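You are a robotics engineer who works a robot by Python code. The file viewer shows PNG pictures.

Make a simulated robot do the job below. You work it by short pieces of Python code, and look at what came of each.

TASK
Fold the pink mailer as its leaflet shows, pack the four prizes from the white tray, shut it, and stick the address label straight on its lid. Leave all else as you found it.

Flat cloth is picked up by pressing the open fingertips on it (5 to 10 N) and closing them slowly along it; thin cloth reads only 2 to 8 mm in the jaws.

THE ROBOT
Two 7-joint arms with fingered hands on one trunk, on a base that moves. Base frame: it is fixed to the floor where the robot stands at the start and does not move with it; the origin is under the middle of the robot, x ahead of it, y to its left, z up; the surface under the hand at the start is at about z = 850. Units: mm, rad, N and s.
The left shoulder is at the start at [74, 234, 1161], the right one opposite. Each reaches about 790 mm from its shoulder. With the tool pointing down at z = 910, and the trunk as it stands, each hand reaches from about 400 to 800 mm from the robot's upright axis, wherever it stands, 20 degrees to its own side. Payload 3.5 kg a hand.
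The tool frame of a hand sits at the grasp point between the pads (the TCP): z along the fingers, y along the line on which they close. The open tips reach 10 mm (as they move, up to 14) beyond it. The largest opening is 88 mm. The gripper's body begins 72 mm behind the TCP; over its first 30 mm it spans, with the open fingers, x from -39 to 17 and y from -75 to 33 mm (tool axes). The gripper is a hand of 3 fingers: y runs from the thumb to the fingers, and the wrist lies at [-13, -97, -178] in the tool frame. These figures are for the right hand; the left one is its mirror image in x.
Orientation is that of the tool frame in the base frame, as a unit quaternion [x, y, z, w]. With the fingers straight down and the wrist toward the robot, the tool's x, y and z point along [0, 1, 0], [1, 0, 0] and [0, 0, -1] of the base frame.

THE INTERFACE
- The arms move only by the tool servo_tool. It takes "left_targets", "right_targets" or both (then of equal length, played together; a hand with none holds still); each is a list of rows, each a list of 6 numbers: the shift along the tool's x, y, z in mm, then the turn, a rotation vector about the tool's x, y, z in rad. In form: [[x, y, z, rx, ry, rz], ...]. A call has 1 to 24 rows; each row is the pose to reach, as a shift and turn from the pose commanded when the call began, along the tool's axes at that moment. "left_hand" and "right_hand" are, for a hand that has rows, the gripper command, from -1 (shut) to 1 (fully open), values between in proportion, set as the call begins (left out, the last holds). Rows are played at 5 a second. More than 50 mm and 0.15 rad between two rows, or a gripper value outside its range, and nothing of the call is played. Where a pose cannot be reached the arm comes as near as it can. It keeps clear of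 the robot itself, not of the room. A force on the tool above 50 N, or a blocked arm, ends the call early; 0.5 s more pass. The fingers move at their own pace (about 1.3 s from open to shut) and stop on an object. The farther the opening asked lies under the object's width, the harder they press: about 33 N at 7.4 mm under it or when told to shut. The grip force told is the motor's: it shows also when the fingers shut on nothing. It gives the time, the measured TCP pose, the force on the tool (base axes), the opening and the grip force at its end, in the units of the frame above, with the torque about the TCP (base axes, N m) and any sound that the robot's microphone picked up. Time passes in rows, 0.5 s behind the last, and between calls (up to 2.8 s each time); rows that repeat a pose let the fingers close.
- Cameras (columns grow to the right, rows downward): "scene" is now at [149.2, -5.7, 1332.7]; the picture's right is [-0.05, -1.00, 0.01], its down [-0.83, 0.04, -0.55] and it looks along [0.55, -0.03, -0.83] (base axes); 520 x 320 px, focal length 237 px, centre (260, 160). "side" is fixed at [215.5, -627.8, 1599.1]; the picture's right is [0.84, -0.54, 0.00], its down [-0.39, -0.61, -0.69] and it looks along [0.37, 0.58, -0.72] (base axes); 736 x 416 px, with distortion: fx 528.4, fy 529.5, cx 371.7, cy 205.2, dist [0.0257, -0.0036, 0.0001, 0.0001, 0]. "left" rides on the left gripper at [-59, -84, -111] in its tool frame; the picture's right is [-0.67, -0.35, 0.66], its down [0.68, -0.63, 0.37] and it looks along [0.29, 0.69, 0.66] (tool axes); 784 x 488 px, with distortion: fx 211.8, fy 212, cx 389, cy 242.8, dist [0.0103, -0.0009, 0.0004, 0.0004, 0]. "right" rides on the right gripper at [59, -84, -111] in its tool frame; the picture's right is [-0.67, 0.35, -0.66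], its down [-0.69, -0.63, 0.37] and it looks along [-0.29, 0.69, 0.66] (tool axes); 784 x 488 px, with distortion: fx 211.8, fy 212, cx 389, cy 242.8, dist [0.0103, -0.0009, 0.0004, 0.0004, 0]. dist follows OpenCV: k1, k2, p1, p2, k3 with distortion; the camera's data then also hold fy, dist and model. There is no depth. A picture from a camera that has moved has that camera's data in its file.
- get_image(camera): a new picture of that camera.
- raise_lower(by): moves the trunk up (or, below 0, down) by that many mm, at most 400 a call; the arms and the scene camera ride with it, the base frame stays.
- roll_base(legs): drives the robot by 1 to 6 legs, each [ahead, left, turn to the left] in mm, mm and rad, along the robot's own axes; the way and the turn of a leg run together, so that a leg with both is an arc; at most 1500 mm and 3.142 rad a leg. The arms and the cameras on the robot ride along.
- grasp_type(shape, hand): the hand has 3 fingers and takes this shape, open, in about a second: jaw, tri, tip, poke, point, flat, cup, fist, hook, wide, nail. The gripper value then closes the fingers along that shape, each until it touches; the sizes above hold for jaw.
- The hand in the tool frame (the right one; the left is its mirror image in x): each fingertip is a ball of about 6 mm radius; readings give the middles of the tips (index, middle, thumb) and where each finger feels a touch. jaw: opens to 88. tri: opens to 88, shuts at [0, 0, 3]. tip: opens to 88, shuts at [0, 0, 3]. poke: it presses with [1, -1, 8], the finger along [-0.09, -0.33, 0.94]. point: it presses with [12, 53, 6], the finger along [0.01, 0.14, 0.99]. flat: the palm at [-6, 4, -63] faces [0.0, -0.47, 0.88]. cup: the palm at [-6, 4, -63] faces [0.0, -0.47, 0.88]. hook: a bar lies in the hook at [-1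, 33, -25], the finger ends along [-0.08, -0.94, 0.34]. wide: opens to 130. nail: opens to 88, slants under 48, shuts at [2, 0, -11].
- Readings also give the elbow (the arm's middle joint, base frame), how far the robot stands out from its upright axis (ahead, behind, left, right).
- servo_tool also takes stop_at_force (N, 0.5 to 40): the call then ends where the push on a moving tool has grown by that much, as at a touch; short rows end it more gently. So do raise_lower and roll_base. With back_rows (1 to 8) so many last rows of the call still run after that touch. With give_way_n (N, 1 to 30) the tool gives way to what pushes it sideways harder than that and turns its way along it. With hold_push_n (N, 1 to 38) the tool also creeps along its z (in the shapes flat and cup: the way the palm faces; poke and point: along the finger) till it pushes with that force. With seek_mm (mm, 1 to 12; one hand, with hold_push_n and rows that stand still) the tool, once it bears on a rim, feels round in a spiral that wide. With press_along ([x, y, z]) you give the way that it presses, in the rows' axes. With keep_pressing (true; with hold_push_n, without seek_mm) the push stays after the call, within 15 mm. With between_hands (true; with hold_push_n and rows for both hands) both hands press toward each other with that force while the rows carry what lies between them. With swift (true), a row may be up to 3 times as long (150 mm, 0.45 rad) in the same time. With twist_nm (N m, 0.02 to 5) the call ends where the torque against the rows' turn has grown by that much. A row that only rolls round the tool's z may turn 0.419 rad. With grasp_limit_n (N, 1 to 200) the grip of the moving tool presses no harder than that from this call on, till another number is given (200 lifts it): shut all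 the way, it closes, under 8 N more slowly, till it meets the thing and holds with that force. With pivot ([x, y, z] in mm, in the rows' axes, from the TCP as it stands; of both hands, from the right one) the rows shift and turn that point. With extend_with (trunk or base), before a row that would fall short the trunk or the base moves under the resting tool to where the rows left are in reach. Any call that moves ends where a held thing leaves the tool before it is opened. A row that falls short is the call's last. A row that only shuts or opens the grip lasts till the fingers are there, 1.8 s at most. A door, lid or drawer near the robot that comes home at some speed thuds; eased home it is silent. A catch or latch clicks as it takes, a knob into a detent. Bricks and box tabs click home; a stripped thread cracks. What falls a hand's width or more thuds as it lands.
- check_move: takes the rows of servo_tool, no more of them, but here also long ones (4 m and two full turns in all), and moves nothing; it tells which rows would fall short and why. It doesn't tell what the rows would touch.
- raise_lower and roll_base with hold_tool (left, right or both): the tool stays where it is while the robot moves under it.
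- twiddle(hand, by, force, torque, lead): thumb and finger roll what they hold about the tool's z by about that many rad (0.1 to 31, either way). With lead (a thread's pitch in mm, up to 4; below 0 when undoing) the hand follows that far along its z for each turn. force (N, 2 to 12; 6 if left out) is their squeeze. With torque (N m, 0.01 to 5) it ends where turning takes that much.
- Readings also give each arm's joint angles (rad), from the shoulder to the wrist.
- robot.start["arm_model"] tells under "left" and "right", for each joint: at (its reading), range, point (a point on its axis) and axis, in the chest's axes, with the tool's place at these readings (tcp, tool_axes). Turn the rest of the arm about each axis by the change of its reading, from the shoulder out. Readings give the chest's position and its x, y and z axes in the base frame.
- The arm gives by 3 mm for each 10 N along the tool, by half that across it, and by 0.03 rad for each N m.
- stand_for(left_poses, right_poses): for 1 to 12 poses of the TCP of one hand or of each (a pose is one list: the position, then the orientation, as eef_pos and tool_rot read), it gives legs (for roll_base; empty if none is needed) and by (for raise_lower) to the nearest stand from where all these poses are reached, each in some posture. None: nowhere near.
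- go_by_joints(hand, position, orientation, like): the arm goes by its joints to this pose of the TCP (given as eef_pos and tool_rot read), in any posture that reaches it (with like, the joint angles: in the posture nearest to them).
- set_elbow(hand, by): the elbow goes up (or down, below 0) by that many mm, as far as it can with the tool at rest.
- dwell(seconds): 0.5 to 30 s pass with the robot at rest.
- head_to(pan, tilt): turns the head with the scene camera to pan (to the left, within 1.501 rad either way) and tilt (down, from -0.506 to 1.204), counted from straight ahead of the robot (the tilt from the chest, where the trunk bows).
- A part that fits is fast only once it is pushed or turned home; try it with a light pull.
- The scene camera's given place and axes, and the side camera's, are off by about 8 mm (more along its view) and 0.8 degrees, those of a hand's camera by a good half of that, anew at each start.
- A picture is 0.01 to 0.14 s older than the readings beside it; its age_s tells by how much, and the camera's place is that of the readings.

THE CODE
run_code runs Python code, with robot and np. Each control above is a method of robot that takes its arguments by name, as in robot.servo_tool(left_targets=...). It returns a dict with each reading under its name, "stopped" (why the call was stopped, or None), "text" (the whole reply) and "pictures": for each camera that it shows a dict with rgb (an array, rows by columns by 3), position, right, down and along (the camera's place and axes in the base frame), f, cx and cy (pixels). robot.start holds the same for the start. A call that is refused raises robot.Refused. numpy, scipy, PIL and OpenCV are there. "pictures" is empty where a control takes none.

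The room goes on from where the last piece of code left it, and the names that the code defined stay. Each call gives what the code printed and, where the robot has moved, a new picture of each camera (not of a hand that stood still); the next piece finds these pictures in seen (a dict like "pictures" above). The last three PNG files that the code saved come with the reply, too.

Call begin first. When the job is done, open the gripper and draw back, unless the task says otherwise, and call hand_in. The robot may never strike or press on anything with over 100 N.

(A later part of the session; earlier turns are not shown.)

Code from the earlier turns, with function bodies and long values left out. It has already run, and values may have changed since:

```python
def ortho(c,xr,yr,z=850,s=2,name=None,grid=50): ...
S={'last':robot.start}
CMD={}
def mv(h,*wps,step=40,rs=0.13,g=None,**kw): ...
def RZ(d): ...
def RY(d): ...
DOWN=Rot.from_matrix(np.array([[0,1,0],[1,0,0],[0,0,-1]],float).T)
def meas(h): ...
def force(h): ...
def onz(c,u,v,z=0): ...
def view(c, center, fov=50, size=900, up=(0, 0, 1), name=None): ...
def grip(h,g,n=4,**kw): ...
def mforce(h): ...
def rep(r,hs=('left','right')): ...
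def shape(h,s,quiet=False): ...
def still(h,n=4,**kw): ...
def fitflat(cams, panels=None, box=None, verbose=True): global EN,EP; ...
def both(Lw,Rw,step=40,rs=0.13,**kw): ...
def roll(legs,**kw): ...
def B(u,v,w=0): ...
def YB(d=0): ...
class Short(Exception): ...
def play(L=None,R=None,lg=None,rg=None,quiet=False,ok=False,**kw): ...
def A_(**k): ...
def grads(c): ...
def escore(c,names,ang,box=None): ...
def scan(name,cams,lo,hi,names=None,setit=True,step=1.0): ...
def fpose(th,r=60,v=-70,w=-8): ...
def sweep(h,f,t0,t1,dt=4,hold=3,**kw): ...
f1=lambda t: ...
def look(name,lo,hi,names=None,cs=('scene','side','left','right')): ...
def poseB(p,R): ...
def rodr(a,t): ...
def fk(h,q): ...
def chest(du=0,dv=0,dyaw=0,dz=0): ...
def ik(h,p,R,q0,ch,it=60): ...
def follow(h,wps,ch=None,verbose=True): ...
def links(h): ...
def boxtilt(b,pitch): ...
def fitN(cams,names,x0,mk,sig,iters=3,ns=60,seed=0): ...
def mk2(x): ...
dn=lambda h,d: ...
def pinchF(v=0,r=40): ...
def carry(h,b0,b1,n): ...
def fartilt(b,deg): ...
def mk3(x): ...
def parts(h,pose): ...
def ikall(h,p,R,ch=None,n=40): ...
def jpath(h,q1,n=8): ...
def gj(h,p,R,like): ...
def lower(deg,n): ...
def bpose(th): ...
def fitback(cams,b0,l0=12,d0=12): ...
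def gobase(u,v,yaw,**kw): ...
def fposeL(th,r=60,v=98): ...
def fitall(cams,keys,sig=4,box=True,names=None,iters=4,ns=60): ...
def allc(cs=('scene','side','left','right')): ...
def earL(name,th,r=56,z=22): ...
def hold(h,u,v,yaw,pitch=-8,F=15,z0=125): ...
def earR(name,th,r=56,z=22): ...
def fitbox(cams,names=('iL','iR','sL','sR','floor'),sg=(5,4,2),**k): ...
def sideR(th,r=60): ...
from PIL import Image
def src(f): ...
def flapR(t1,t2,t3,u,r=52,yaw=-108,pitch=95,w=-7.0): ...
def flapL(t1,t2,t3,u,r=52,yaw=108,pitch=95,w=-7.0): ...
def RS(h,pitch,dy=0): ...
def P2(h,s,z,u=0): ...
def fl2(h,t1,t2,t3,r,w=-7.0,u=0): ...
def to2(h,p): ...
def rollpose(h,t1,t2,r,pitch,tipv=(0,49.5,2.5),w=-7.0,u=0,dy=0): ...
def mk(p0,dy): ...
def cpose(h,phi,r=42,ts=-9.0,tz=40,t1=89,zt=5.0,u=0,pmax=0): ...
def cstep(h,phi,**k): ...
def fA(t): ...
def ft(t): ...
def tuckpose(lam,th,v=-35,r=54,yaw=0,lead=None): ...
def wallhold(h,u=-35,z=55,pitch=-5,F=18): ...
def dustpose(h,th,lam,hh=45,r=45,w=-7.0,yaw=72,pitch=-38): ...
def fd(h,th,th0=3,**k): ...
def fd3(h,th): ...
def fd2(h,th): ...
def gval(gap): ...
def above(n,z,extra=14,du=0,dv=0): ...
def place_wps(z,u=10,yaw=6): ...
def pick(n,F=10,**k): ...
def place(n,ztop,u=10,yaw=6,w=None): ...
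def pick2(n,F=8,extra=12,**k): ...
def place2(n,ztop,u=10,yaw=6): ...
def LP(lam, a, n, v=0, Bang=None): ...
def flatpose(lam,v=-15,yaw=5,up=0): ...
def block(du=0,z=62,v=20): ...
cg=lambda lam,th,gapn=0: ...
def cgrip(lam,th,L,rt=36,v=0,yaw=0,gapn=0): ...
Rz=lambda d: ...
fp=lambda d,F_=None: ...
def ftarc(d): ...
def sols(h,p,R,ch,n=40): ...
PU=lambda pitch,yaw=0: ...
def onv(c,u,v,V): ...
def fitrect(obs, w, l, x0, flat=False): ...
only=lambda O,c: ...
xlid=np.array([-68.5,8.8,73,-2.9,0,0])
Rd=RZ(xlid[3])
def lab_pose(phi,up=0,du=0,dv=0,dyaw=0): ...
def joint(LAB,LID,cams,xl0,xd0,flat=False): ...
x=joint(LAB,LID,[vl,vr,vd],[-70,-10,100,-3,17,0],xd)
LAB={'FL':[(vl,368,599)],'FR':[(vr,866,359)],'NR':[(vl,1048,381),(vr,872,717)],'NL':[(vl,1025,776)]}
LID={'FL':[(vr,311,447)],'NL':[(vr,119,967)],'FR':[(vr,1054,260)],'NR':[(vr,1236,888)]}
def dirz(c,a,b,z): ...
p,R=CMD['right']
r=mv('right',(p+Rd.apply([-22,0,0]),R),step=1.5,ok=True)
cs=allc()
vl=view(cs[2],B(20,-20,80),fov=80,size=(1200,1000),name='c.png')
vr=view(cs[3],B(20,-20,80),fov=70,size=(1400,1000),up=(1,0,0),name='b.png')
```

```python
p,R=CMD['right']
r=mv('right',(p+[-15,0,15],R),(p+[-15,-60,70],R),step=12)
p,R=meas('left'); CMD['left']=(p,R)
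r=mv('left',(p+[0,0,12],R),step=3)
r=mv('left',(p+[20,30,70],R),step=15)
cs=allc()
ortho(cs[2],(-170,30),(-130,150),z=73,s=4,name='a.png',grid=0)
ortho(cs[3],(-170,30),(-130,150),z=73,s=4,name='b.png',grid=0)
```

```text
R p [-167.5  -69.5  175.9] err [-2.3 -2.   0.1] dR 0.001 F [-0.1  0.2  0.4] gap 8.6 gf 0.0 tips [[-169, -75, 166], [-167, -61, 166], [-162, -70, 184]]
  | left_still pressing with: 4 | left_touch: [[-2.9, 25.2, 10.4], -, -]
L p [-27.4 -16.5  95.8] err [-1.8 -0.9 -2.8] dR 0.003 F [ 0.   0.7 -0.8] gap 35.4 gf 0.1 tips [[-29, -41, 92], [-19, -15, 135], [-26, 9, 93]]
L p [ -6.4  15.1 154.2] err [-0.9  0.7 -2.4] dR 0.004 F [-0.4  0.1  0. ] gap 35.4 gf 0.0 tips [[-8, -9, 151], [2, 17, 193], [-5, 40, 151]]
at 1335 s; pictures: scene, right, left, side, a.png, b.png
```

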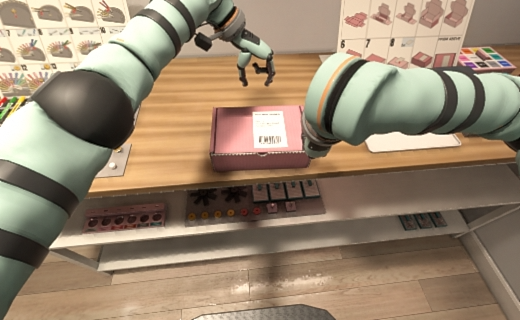

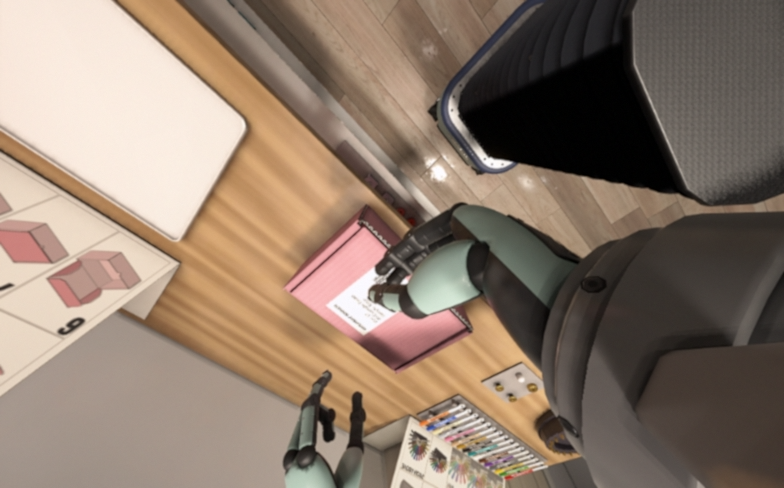

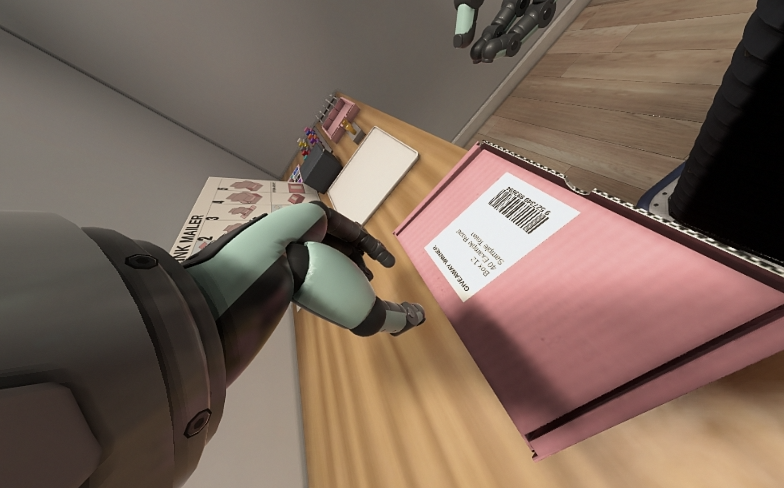

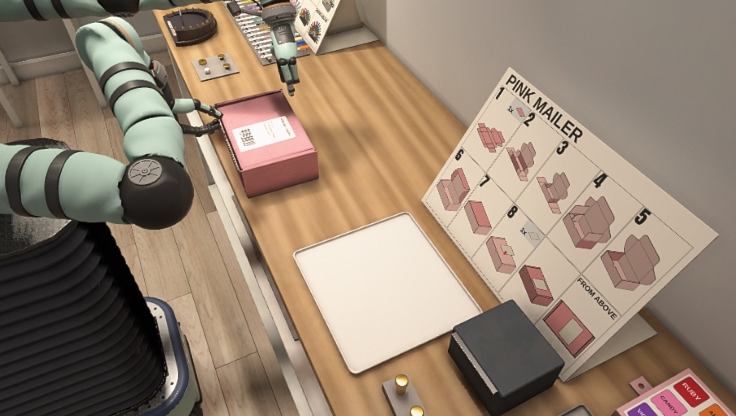

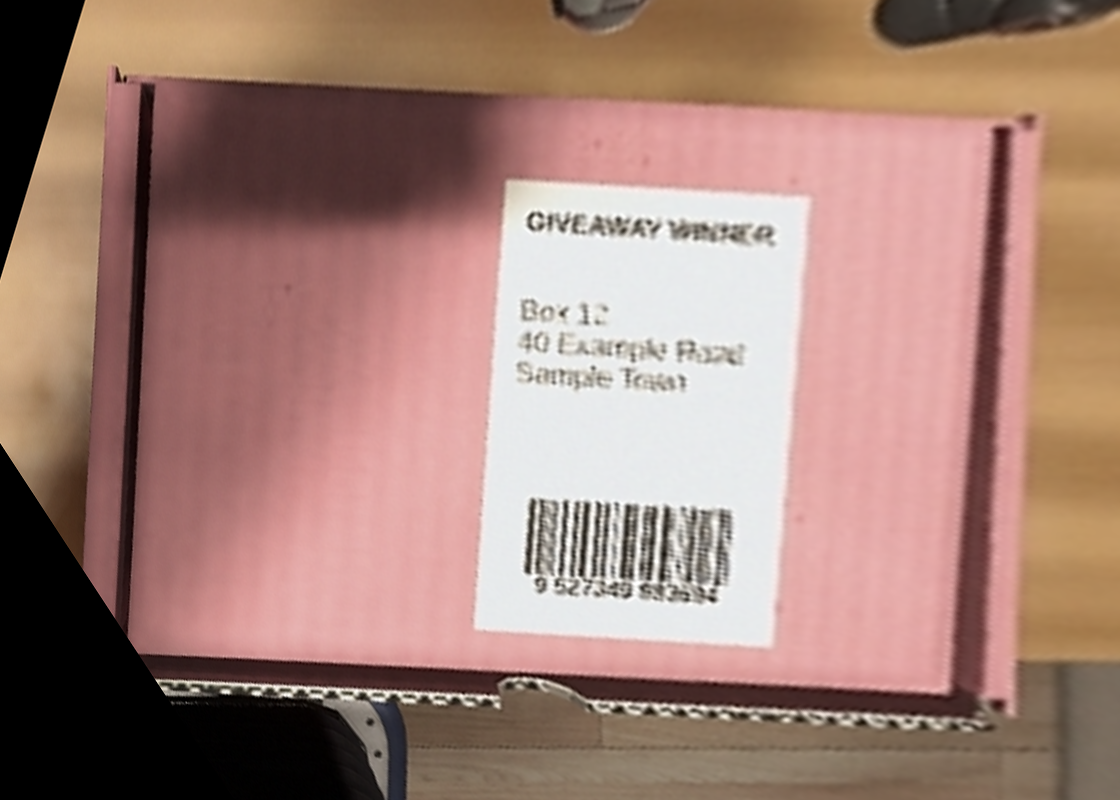

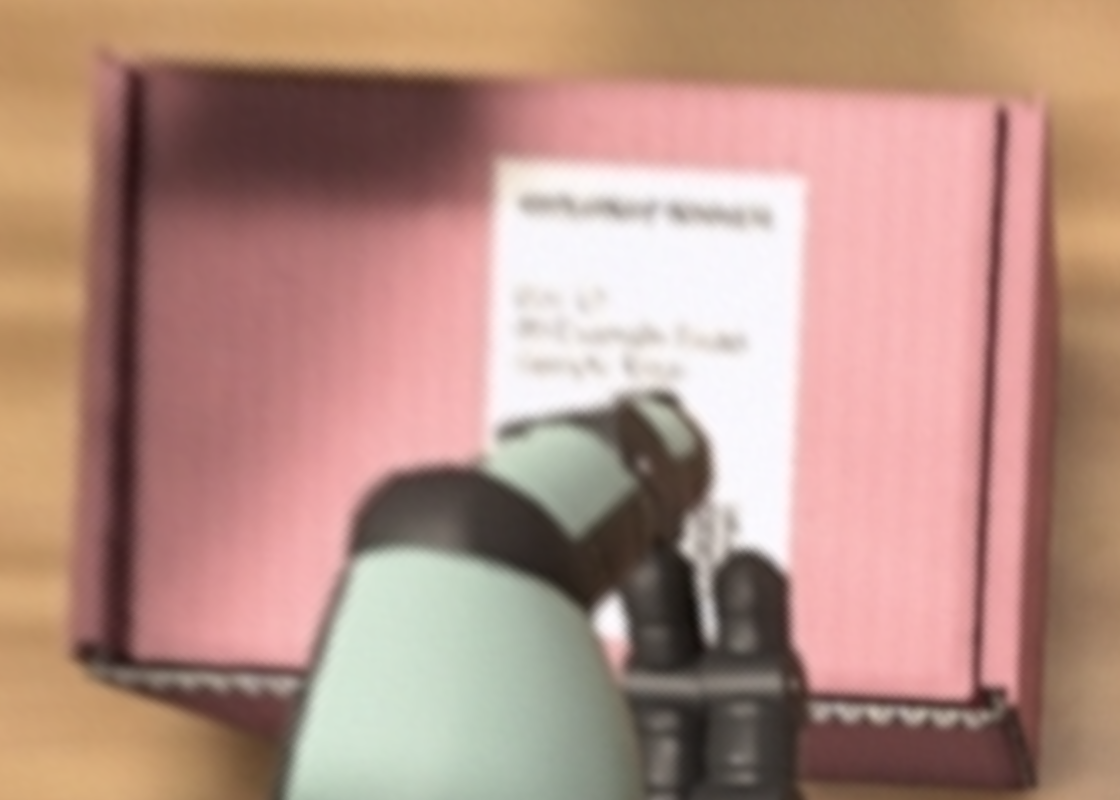

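```python
r=mv('right',([-130,-220,200],PU(24)),step=25)
LC=np.array([-73.4,-10.2,0]); Rl_=RZ(xlid[3]-90)*RY(0.3)*DOWN
def presslabel(du,F=10,z0=97):
    q=LC+Rd.apply([du,0,0]); 
    mv('left',([q[0],q[1],z0+8],Rl_),([q[0],q[1],z0-7],Rl_),step=10,quiet=True)
    r=still('left',12,hold_push_n=F,quiet=True); rep(r,['left']); print(mforce('left'))
    r=still('left',8,hold_push_n=F,quiet=True); rep(r,['left']); print(mforce('left'))
    for ln in r['text'].splitlines():
        if 'sound' in ln or 'hear' in ln: print(ln)
    p,R=meas('left'); CMD['left']=(p,R)
    mv('left',([p[0],p[1],z0+8],Rl_),step=6,quiet=True)
presslabel(0)
cs=allc()
ortho(cs[2],(-170,30),(-130,150),z=73,s=4,name='a.png',grid=0)
```

```text
R p [-129.6 -219.   201.7] err [0.4 1.  1.7] dR 0.005 F [0.5 1.  0.4] gap 8.6 gf 0.1 tips [[-131, -225, 192], [-130, -211, 192], [-124, -219, 209]]
L p [-73.1  -8.6  84.8] err [0. 0. 0.] dR 0.000 F [0.1 0.7 8.4] gap 35.8 gf 0.0 tips [[-74, -31, 82], [-64, -6, 124], [-72, 16, 83]]
  | left_touch: [[-1.5, 25.2, 9.9], -, -]
[0.1 0.7 8.4]
L p [-72.8  -8.6  84.8] err [0. 0. 0.] dR 0.000 F [ 0.6  1.2 10. ] gap 36.4 gf 0.2 tips [[-74, -31, 82], [-64, -6, 124], [-71, 17, 83]]
  | left_touch: [[-3.4, 24.5, 10.2], -, [-2.6, -27.8, 10.3]]
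[ 0.6  1.2 10. ]
at 1346 s; pictures: scene, right, left, side, a.png
```

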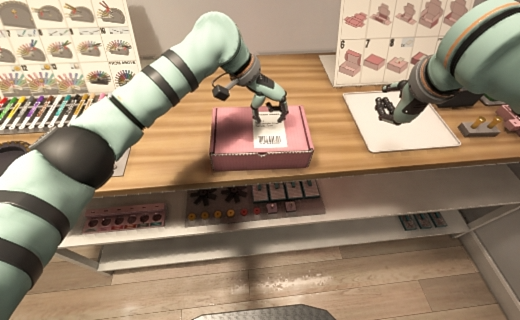

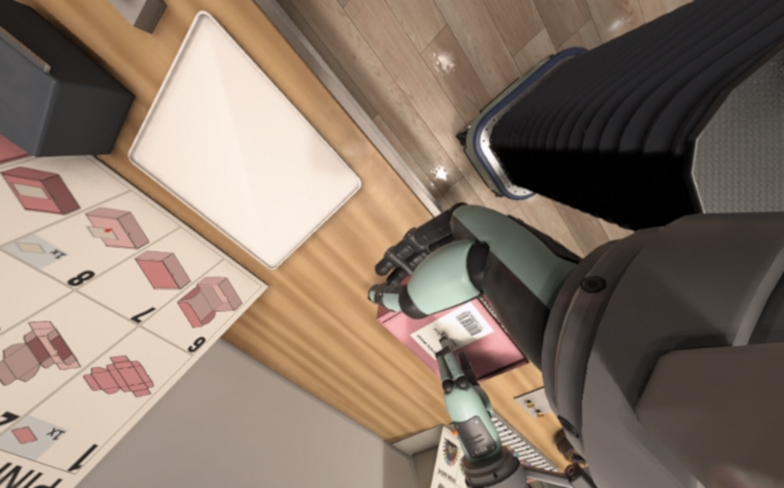

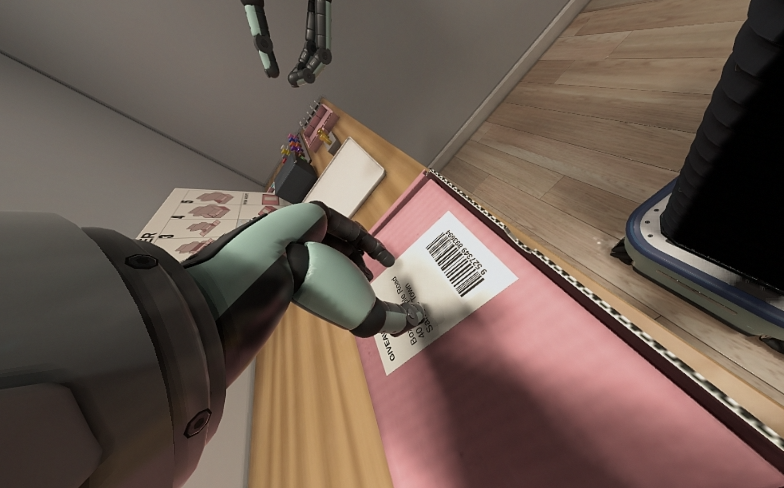

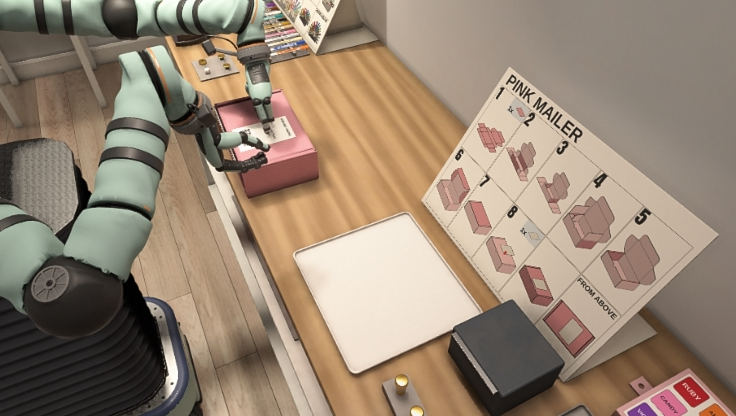

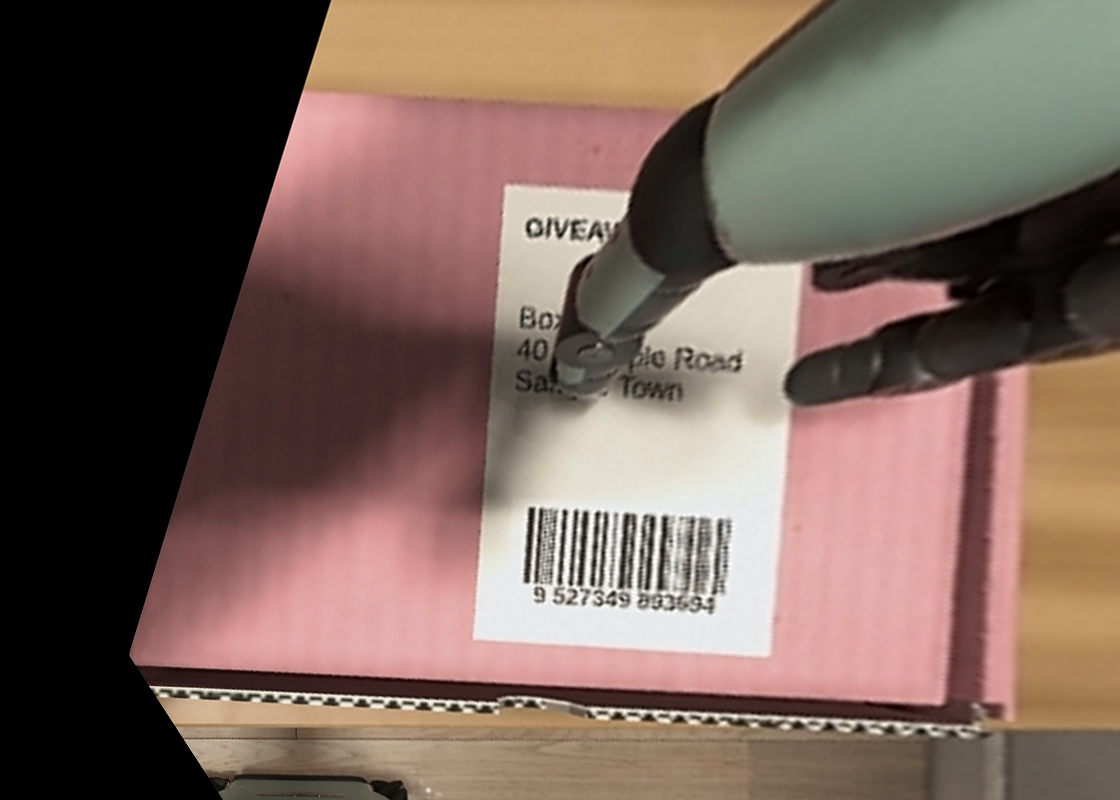

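```python
LC=np.array([-73.4,-11.5,0])
for du in (-46,-23,23,46): presslabel(du)
# and along its centre line, with the tips close together
grip('left',gval(4),6,quiet=True)
for du in (40,0,-40): presslabel(du)
r=mv('left',([-30,30,160],Rl_),step=20)
cs=allc()
ortho(cs[2],(-170,30),(-130,150),z=73,s=4,name='a.png',grid=0)
```

```text
L p [-119.5   -8.3   82.5] err [0. 0. 0.] dR 0.000 F [-0.2  0.7  8.8] gap 36.9 gf 0.0 tips [[-121, -32, 80], [-111, -6, 123], [-118, 18, 81]]
  | left_touch: [[-2.9, 25.6, 10.1], -, -]
[-0.2  0.7  8.8]
L p [-120.6   -8.9   81.3] err [0. 0. 0.] dR 0.000 F [-0.3  1.7  9.3] gap 31.5 gf 0.0 tips [[-122, -29, 79], [-113, -5, 122], [-120, 11, 79]]
  | left_touch: [[-3.2, 20.9, 9.0], -, [-3.5, -21.7, 8.7]]
[-0.3  1.7  9.3]
L p [-96.3 -11.5  82.4] err [0. 0. 0.] dR 0.000 F [0.  0.4 8.7] gap 35.9 gf 0.1 tips [[-97, -36, 79], [-88, -9, 121], [-95, 13, 80]]
  | left_touch: [[-1.8, 26.4, 10.2], -, [-2.1, -27.7, 9.6]]
[0.  0.4 8.7]
L p [-96.7 -11.6  82.4] err [0. 0. 0.] dR 0.000 F [-1.   1.7 10.2] gap 35.4 gf 0.0 tips [[-98, -36, 79], [-88, -9, 121], [-95, 13, 80]]
  | left_touch: [[-2.0, 25.9, 10.2], -, [-3.1, -28.1, 10.2]]
[-1.   1.7 10.2]
L p [-49.3 -11.8  85.5] err [0. 0. 0.] dR 0.000 F [ 1.4 -0.8  9.1] gap 34.1 gf 0.0 tips [[-52, -35, 82], [-43, -9, 124], [-48, 13, 83]]
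  | left_touch: [[-3.2, 26.5, 10.4], -, [-2.8, -28.1, 10.5]]
[ 1.4 -0.8  9.1]
L p [-50.4 -10.8  83.9] err [0. 0. 0.] dR 0.000 F [-1.4 -0.1  9.9] gap 36.4 gf 0.1 tips [[-51, -34, 80], [-43, -8, 122], [-49, 14, 81]]
  | left_touch: [[-3.1, 25.8, 9.8], -, [-3.3, -28.6, 10.1]]
[-1.4 -0.1  9.9]
L p [-27.1 -14.   85.2] err [0. 0. 0.] dR 0.000 F [-0.1  0.5  9. ] gap 36.0 gf 0.0 tips [[-28, -37, 82], [-20, -11, 124], [-26, 11, 82]]
  | left_touch: [[-2.7, 26.4, 9.9], -, [-2.7, -27.2, 9.3]]
[-0.1  0.5  9. ]
L p [-27.  -13.7  85.1] err [0. 0. 0.] dR 0.000 F [-0.   1.2 10. ] gap 36.4 gf 0.0 tips [[-28, -37, 82], [-20, -11, 124], [-26, 11, 83]]
  | left_touch: [[-3.6, 26.5, 10.5], -, [-3.4, -27.3, 10.3]]
[-0.   1.2 10. ]
L p [-33.  -15.2  85.4] err [0. 0. 0.] dR 0.000 F [ 1.3 -0.6  8.8] gap 4.3 gf 0.0 tips [[-34, -23, 82], [-26, -12, 126], [-32, -6, 82]]
  | left_touch: [[-3.0, 9.2, 9.9], -, [-2.6, -12.4, 9.9]]
[ 1.3 -0.6  8.8]
L p [-33.3 -15.2  85.3] err [0. 0. 0.] dR 0.000 F [ 1.3 -0.8  9.8] gap 2.2 gf 0.1 tips [[-34, -22, 83], [-27, -14, 125], [-33, -7, 83]]
  | left_touch: [[-3.2, 8.4, 9.2], -, -]
[ 1.3 -0.8  9.8]
L p [-72.3 -11.   83.2] err [0. 0. 0.] dR 0.000 F [0.6 0.  8.8] gap 3.7 gf 0.0 tips [[-74, -18, 80], [-65, -9, 123], [-72, -1, 80]]
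  | left_touch: [[-3.5, 8.7, 9.3], -, [-2.7, -10.7, 10.3]]
[0.6 0.  8.8]
L p [-72.4 -10.6  82.9] err [0. 0. 0.] dR 0.000 F [-0.2  0.4 10. ] gap 6.7 gf 0.0 tips [[-74, -19, 80], [-66, -9, 122], [-72, -2, 81]]
  | left_touch: [[-3.3, 10.1, 10.2], -, [-2.4, -12.0, 10.3]]
[-0.2  0.4 10. ]
L p [-113.6  -10.1   82.6] err [0. 0. 0.] dR 0.000 F [ 0.5 -0.   8.6] gap 6.2 gf 0.1 tips [[-115, -18, 79], [-107, -8, 122], [-113, -1, 80]]
  | left_touch: [[-2.9, 9.5, 10.6], -, [-3.1, -11.2, 9.9]]
[ 0.5 -0.   8.6]
L p [-113.7  -10.3   82.8] err [0. 0. 0.] dR 0.000 F [ 0.1  1.5 10. ] gap 4.7 gf 0.0 tips [[-115, -19, 79], [-107, -8, 122], [-113, -1, 81]]
  | left_touch: [[-3.0, 8.4, 9.3], -, [-2.0, -11.0, 10.2]]
[ 0.1  1.5 10. ]
L p [-29.5  31.7 159.1] err [ 0.5  1.7 -0.9] dR 0.009 F [-0.3 -0.6  0.3] gap 3.9 gf 0.0 tips [[-31, 24, 155], [-22, 34, 199], [-29, 41, 156]]
at 1404 s; pictures: scene, left, side, a.png
```

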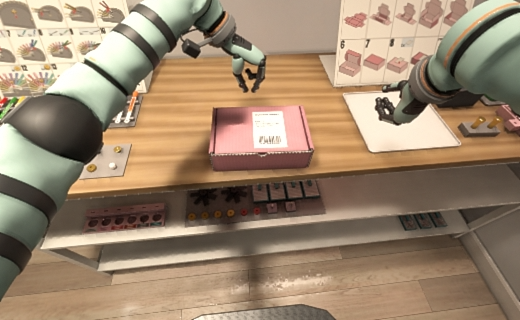

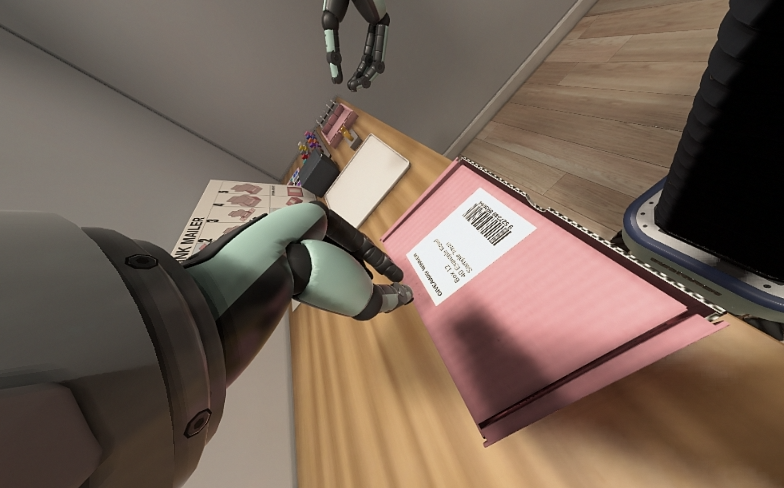

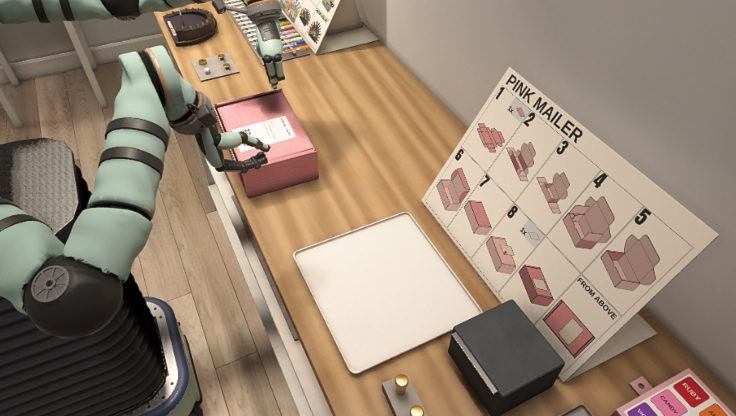

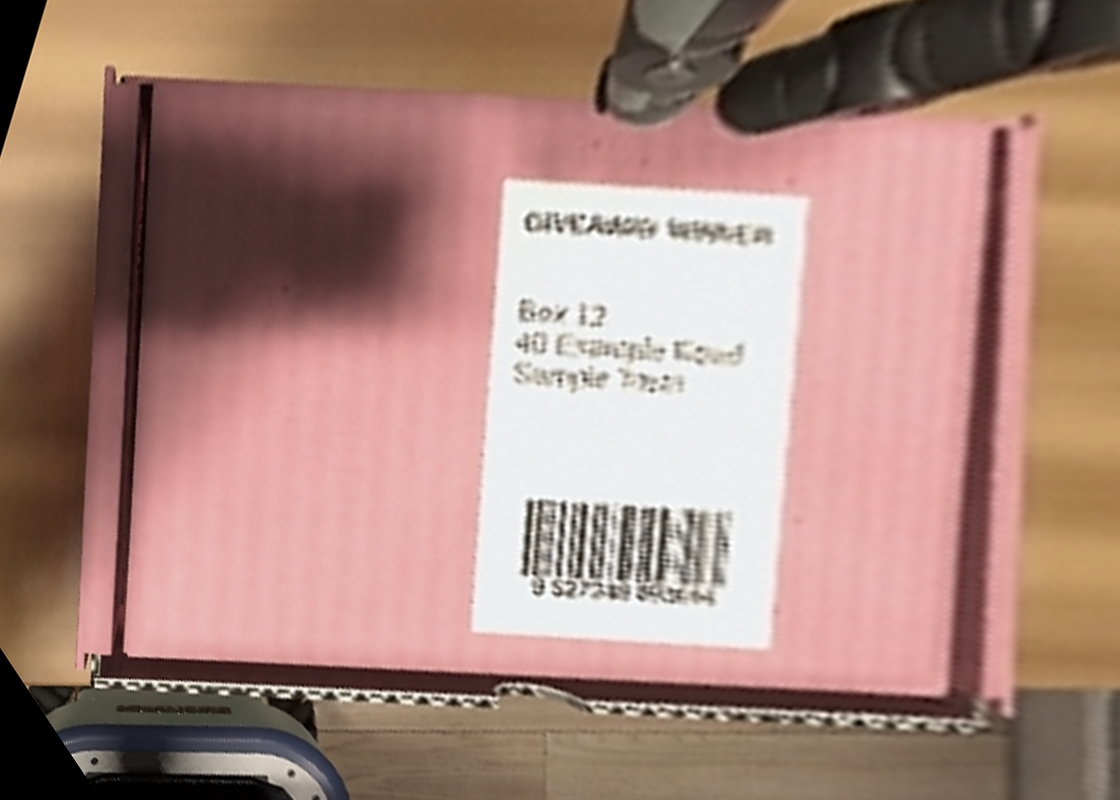

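```python
c0=cs[2]; pose0=CMD['left']
grip('left',gval(30),5,quiet=True)
q=LC
mv('left',([q[0],q[1],105],Rl_),([q[0],q[1],90],Rl_),step=15,quiet=True)
r=still('left',10,hold_push_n=3); p,R=meas('left'); CMD['left']=(p,R)
r=mv('left',(p+Rd.apply([6,0,0]),R),(p+Rd.apply([6,0,0]),R),step=0.6,hold_push_n=3)
p,R=meas('left'); CMD['left']=(p,R)
mv('left',(p+[0,0,15],R),step=4,quiet=True)
mv('left',pose0,step=20,g=gval(4))
cs=allc()
ortho(cs[2],(-170,30),(-130,150),z=73,s=4,name='a.png',grid=0)
```

```text
L p [-72.7 -11.5  83.7] err [ 0.5  0.3 -5.3] dR 0.003 F [ 0.  -0.   1.9] gap 31.7 gf 2.9 tips [[-74, -32, 80], [-66, -10, 123], [-71, 10, 81]]
  | left_touch: [[-2.6, 24.2, 10.5], -, -]
L p [-67.3 -12.6  83.7] err [-0.6 -0.7  0. ] dR 0.002 F [-0.5  0.6  1.5] gap 30.9 gf 0.0 tips [[-69, -32, 81], [-61, -11, 123], [-66, 9, 81]]
  | left_touch: [[-2.3, 22.2, 10.0], -, -]
L p [-29.9  31.7 160.1] err [-0.1  1.1  0.5] dR 0.009 F [-0.3 -0.1 -0.4] gap 7.7 gf 18.2 tips [[-32, 28, 158], [-22, 34, 202], [-30, 37, 159]]
at 1416 s; pictures: scene, left, side, a.png
```

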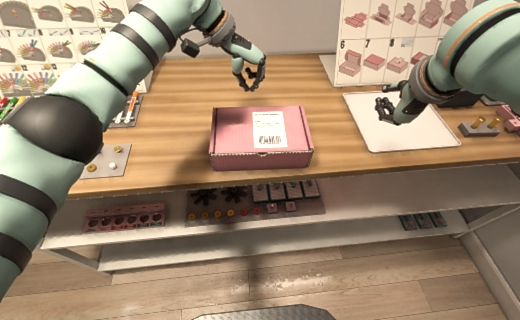

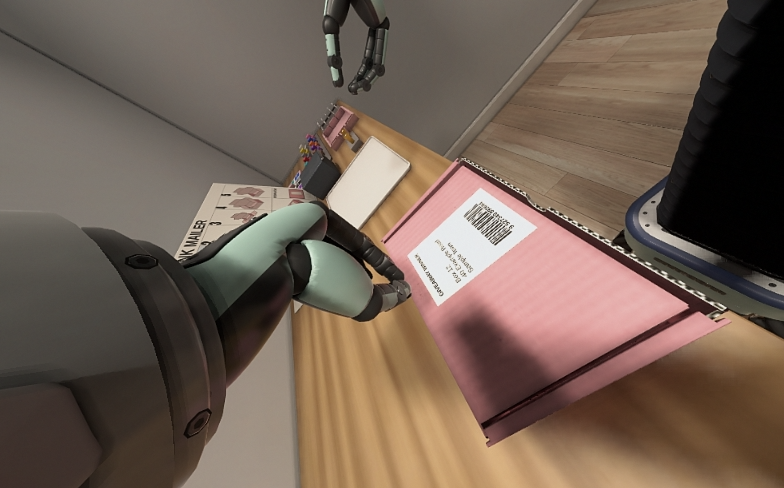

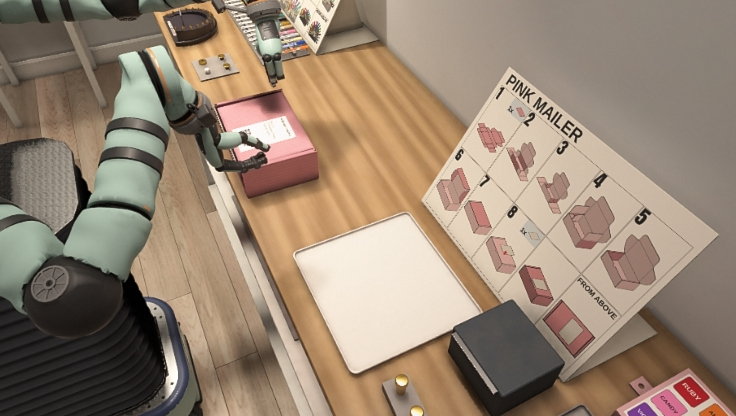

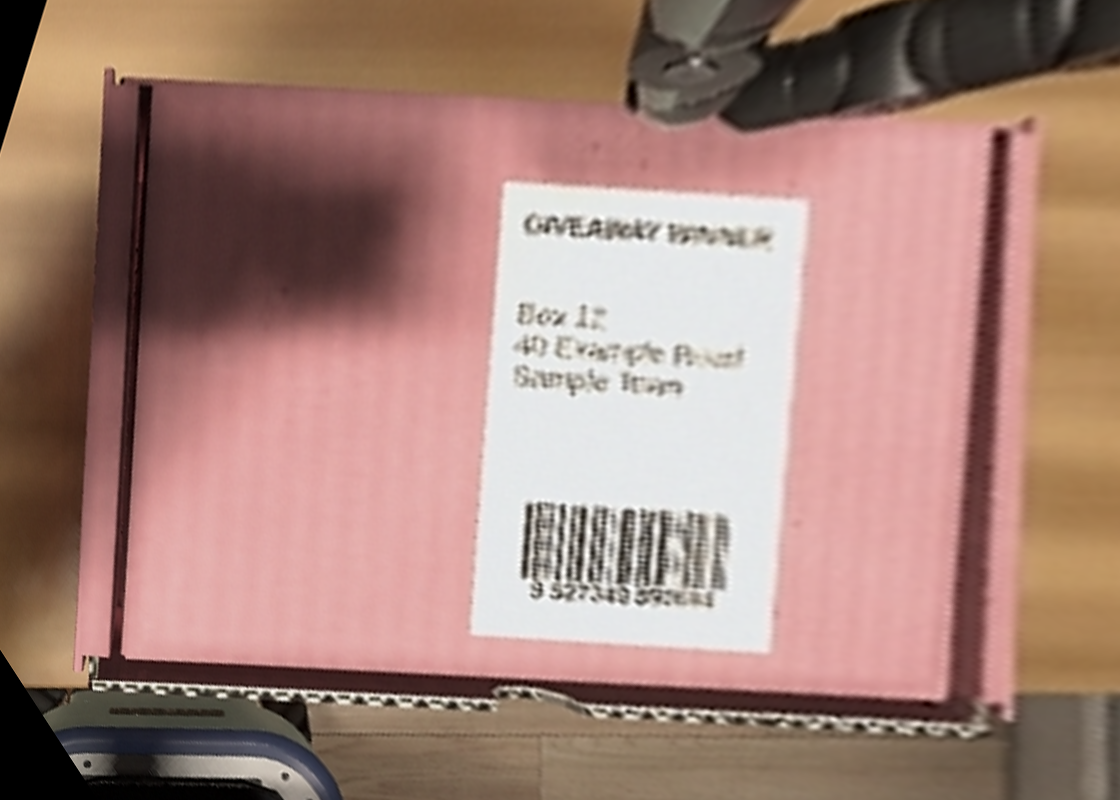

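```python
grip('left',gval(48),6,quiet=True)
for du in (-49,49): presslabel(du,F=11)
grip('left',gval(26),6,quiet=True)
q=LC+Rd.apply([-10,0,0])
mv('left',([q[0],q[1],105],Rl_),([q[0],q[1],90],Rl_),step=15,quiet=True)
r=still('left',12,hold_push_n=8); p,R=meas('left'); CMD['left']=(p,R)
r=mv('left',(p+Rd.apply([12,0,0]),R),step=1,hold_push_n=8)
r=still('left',4,hold_push_n=8); print(mforce('left'))
p,R=meas('left'); CMD['left']=(p,R)
mv('left',(p+[0,0,15],R),step=4,quiet=True)
mv('left',pose0,step=20)
cs=allc()
ortho(cs[2],(-170,30),(-130,150),z=73,s=4,name='a.png',grid=0)
```

```text
L p [-121.1   -8.2   82.1] err [0. 0. 0.] dR 0.000 F [0.7 0.3 9.1] gap 45.0 gf 5.9 tips [[-122, -36, 79], [-114, -6, 122], [-119, 21, 80]]
  | left_touch: [[-2.7, 31.2, 10.4], -, [-1.5, -32.7, 8.4]]
[0.7 0.3 9.1]
L p [-121.4   -8.3   81.8] err [0. 0. 0.] dR 0.000 F [ 0.   0.3 10.8] gap 39.6 gf 0.6 tips [[-124, -32, 79], [-114, -6, 122], [-121, 18, 79]]
  | left_touch: [[-3.4, 24.6, 9.3], -, [-1.4, -29.5, 9.2]]
[ 0.   0.3 10.8]
L p [-120.3   -9.2   85.4] err [0. 0. 0.] dR 0.000 F [-0.6  0.1 -0.6] gap 46.4 gf 0.0 tips [[-123, -38, 83], [-113, -6, 125], [-119, 21, 84]]
R p [-128.1 -218.9  202.8] err [1.8 0.7 2.1] dR 0.001 F [ 0.9  0.3 -0.1] gap 8.6 gf 0.0 tips [[-129, -224, 193], [-128, -210, 193], [-123, -219, 210]]
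  | stopped in row 3 (left hand): the held thing left the tool; the commanded pose is now the measured one
Traceback (most recent call last):
  File "code198", line 2, in <module>
    for du in (-49,49): presslabel(du,F=11)
                        ~~~~~~~~~~^^^^^^^^^
  File "code195", line 11, in presslabel
    mv('left',([p[0],p[1],z0+8],Rl_),step=6,quiet=True)
    ~~^^^^^^^^^^^^^^^^^^^^^^^^^^^^^^^^^^^^^^^^^^^^^^^^^
  File "code3", line 53, in mv
    return play(L=ps,lg=g,**kw) if h=='left' else play(R=ps,rg=g,**kw)
           ~~~~^^^^^^^^^^^^^^^^
  File "code25", line 9, in play
    raise Short(str(r['stopped']))
Short: stopped in row 3 (left hand): the held thing left the tool; the commanded pose is now the measured one
at 1427 s; pictures: scene, left, side
```

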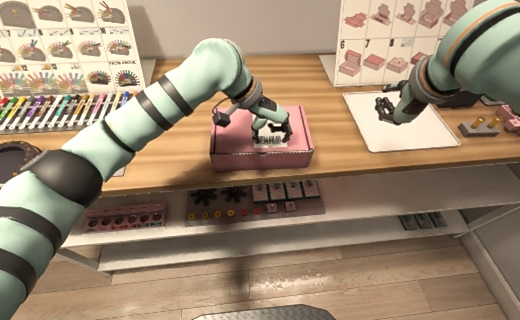

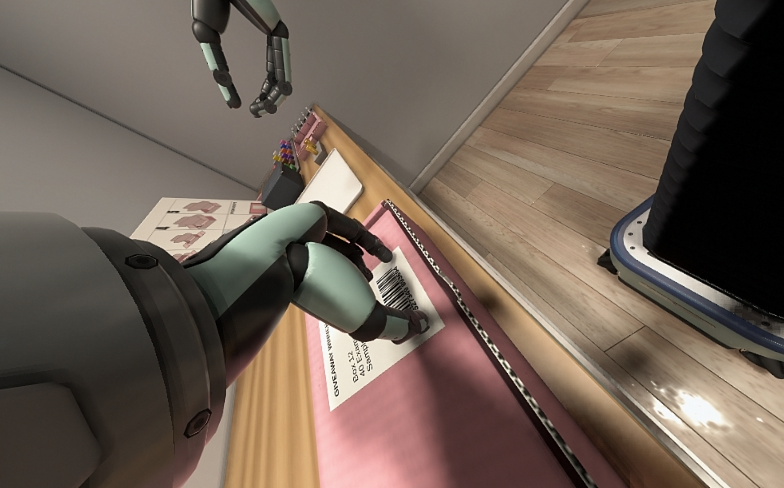

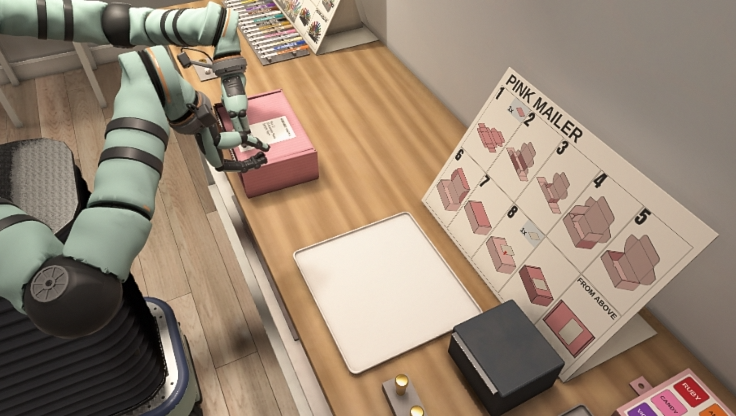

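```python
p,R=meas('left'); CMD['left']=(p,R)
mv('left',([p[0],p[1],105],Rl_),step=6,quiet=True,ok=True)
try: presslabel(49,F=11)
except Short as e:
    p,R=meas('left'); CMD['left']=(p,R); mv('left',([p[0],p[1],105],Rl_),step=6,quiet=True,ok=True)
grip('left',gval(26),6,quiet=True)
q=LC+Rd.apply([-10,0,0])
mv('left',([q[0],q[1],105],Rl_),([q[0],q[1],90],Rl_),step=15,quiet=True)
r=still('left',12,hold_push_n=8,ok=True); p,R=meas('left'); CMD['left']=(p,R)
r=mv('left',(p+Rd.apply([12,0,0]),R),step=1,hold_push_n=8,ok=True)
r=still('left',4,hold_push_n=8,ok=True); print(mforce('left'))
p,R=meas('left'); CMD['left']=(p,R)
mv('left',(p+[0,0,15],R),step=4,quiet=True,ok=True)
mv('left',(p+[0,0,25],R),pose0,step=20)
cs=allc()
ortho(cs[2],(-170,30),(-130,150),z=73,s=4,name='a.png',grid=0)
```

```text
L p [-24.6 -14.3  84.6] err [0. 0. 0.] dR 0.000 F [0.2 0.5 9.7] gap 47.1 gf 0.1 tips [[-26, -44, 81], [-17, -11, 124], [-23, 15, 82]]
  | left_touch: [[-2.2, 31.7, 10.7], -, [-3.8, -33.7, 9.5]]
[0.2 0.5 9.7]
L p [-24.2 -13.7  83.7] err [0. 0. 0.] dR 0.000 F [-0.   1.  10.9] gap 33.9 gf 4.2 tips [[-26, -31, 82], [-17, -11, 125], [-24, 6, 83]]
  | left_touch: [[-2.6, 17.8, 9.4], -, [-4.6, -22.5, 8.7]]
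[-0.   1.  10.9]
L p [-24.5 -15.2  87.2] err [0. 0. 0.] dR 0.000 F [0.9 0.5 0.7] gap 47.0 gf 0.0 tips [[-26, -45, 84], [-18, -13, 127], [-23, 15, 85]]
R p [-129.5 -219.6  201.9] err [ 0.4 -0.   1.2] dR 0.001 F [0.4 0.4 0.3] gap 8.6 gf 0.0 tips [[-131, -225, 192], [-130, -211, 192], [-124, -220, 210]]
  | stopped in row 3 (left hand): the held thing left the tool; the commanded pose is now the measured one
L p [-84.5 -10.9  85.3] err [-0.8 -0.  -5.1] dR 0.004 F [1.  0.1 6.6] gap 24.0 gf 0.0 tips [[-87, -29, 82], [-77, -9, 124], [-83, 9, 82]]
  | left_touch: [[-2.0, 19.9, 9.7], -, -]
L p [-72.6 -12.4  83.2] err [-0.  -0.9 -2.1] dR 0.004 F [ 0.3 -1.2  3. ] gap 23.3 gf 0.0 tips [[-74, -24, 81], [-66, -10, 125], [-73, -2, 84]]
  | left_touch: [[-3.9, 11.8, 8.7], -, -]
L p [-72.  -11.5  84.4] err [0.6 1.  1.2] dR 0.002 F [-0.8  0.9 10.1] gap 28.2 gf 0.1 tips [[-73, -32, 80], [-65, -9, 124], [-71, 12, 81]]
  | left_touch: [[-1.5, 23.4, 10.3], -, [-2.5, -27.9, 9.4]]
[-0.8  0.9 10.1]
L p [-28.4  29.3 158.9] err [ 1.4 -1.4 -0.7] dR 0.003 F [-0.2 -0.4  0.6] gap 25.3 gf 0.1 tips [[-30, 10, 156], [-22, 32, 198], [-27, 49, 156]]
at 1452 s; pictures: scene, left, side, a.png
```

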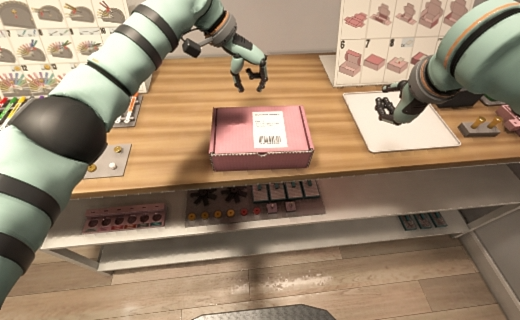

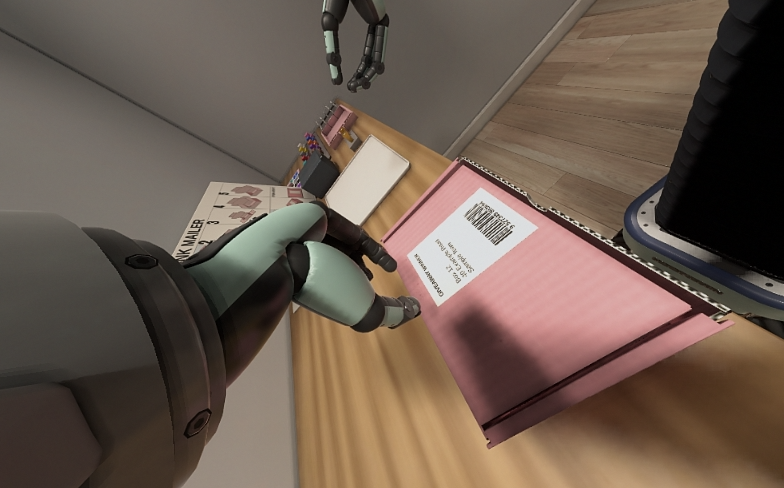

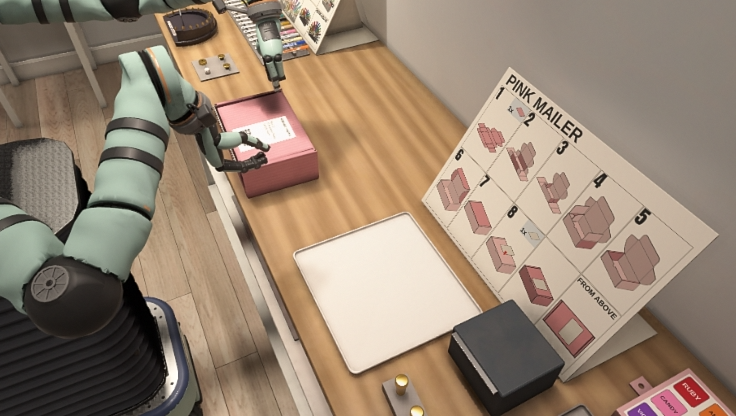

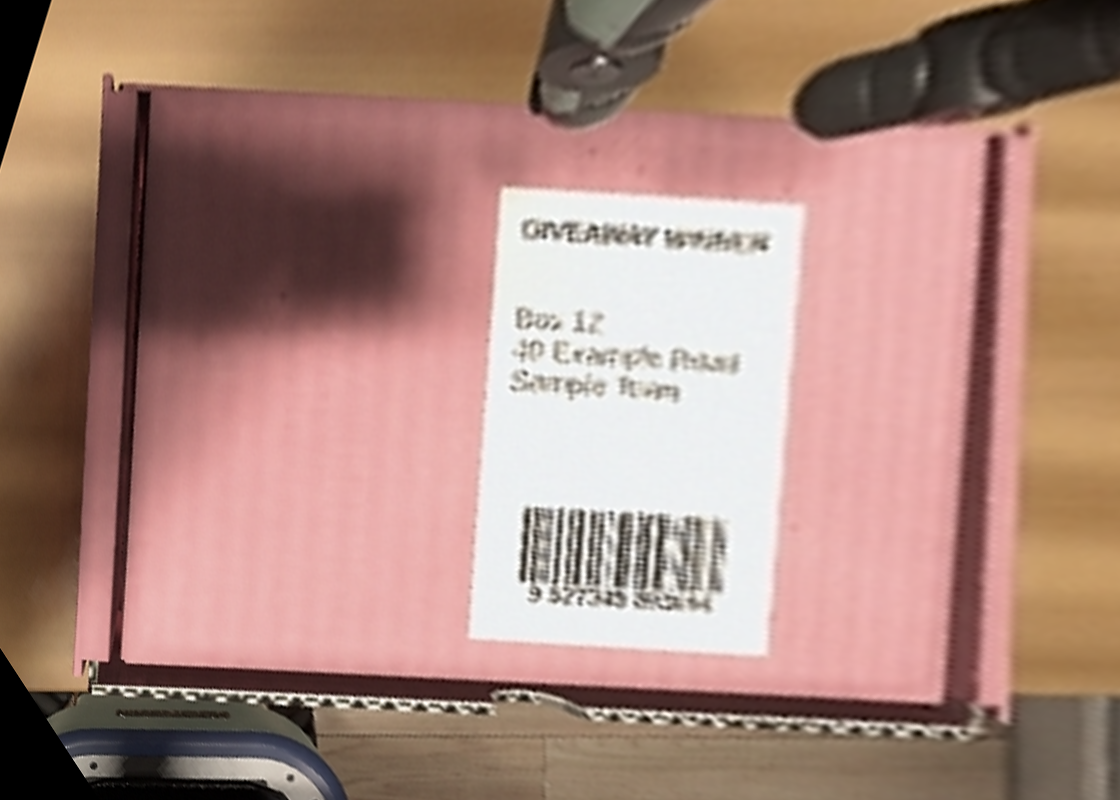

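```python
r=mv('left',([-70,150,200],RZ(-65)*DOWN),([-150,270,230],RZ(-35)*DOWN),step=30)
shape('left','jaw'); grip('left',1,5,quiet=True)
r=mv('right',([-170,-230,250],PU(30)),step=25,g=1)
q0=np.array(S['last']['right_joint angles']); tgt=np.array([-170,-230,230.])
s=sols('right',tgt,RZ(30)*DOWN,chest(),n=50); s.sort(key=lambda t:np.abs(t[1]-q0).sum())
print(q0); print(s[0][1].round(2)); jpath('right',s[0][1])
cs=allc()
a=robot.start['pictures']['side']['rgb']; b=cs[1]['rgb']
Image.fromarray(np.vstack([a,b])).resize((1104,1248),Image.BICUBIC).save('a.png')
view(cs[0],B(0,0,40),fov=40,size=(1000,750),name='b.png')
```

```text
L p [-150.3  271.2  227.8] err [-0.3  1.2 -2.2] dR 0.005 F [-0.1  0.1  0.4] gap 25.3 gf 0.0 tips [[-135, 259, 225], [-149, 278, 267], [-166, 283, 225]]
L p [-148.9  271.4  230.4] err [1.2 0.9 1.3] dR 0.006 F [-0.3 -0.3  0.2] gap 78.0 gf 0.0 tips [[-111, 242, 227], [-108, 254, 226], [-189, 299, 228]]
R p [-167.2 -230.5  250.6] err [ 2.8 -0.5  0.6] dR 0.004 F [ 0.1  0.5 -1. ] gap 82.4 gf 0.0 tips [[-188, -236, 208], [-190, -222, 206], [-142, -230, 293]]
[ 1.1  1.4 -0.4  2.2  2.2 -2.1 -1.4]
[ 0.8  1.4 -0.2  2.1  2.  -1.6  0.7]
  tcp [-172. -227.  255.] elbow [-426. -441.  329.] wrist [-278. -214.  427.] cam [-227. -286.  383.]
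  tcp [-172. -236.  250.] elbow [-429. -443.  325.] wrist [-273. -223.  425.] cam [-244. -297.  368.]
  tcp [-173. -242.  245.] elbow [-432. -445.  321.] wrist [-269. -232.  423.] cam [-261. -300.  353.]
  tcp [-175. -246.  239.] elbow [-436. -446.  317.] wrist [-264. -240.  421.] cam [-276. -295.  340.]
  tcp [-177. -246.  234.] elbow [-440. -448.  313.] wrist [-260. -250.  419.] cam [-288. -283.  330.]
  tcp [-178. -244.  230.] elbow [-443. -450.  310.] wrist [-257. -259.  416.] cam [-294. -267.  325.]
  tcp [-178. -240.  227.] elbow [-447. -451.  306.] wrist [-253. -269.  414.] cam [-293. -249.  325.]
  tcp [-175. -235.  227.] elbow [-452. -453.  303.] wrist [-250. -279.  411.] cam [-286. -233.  331.]
  tcp [-170. -230.  230.] elbow [-456. -455.  300.] wrist [-248. -289.  408.] cam [-272. -221.  341.]
at 1460 s; pictures: scene, right, left, side, a.png, b.png
```

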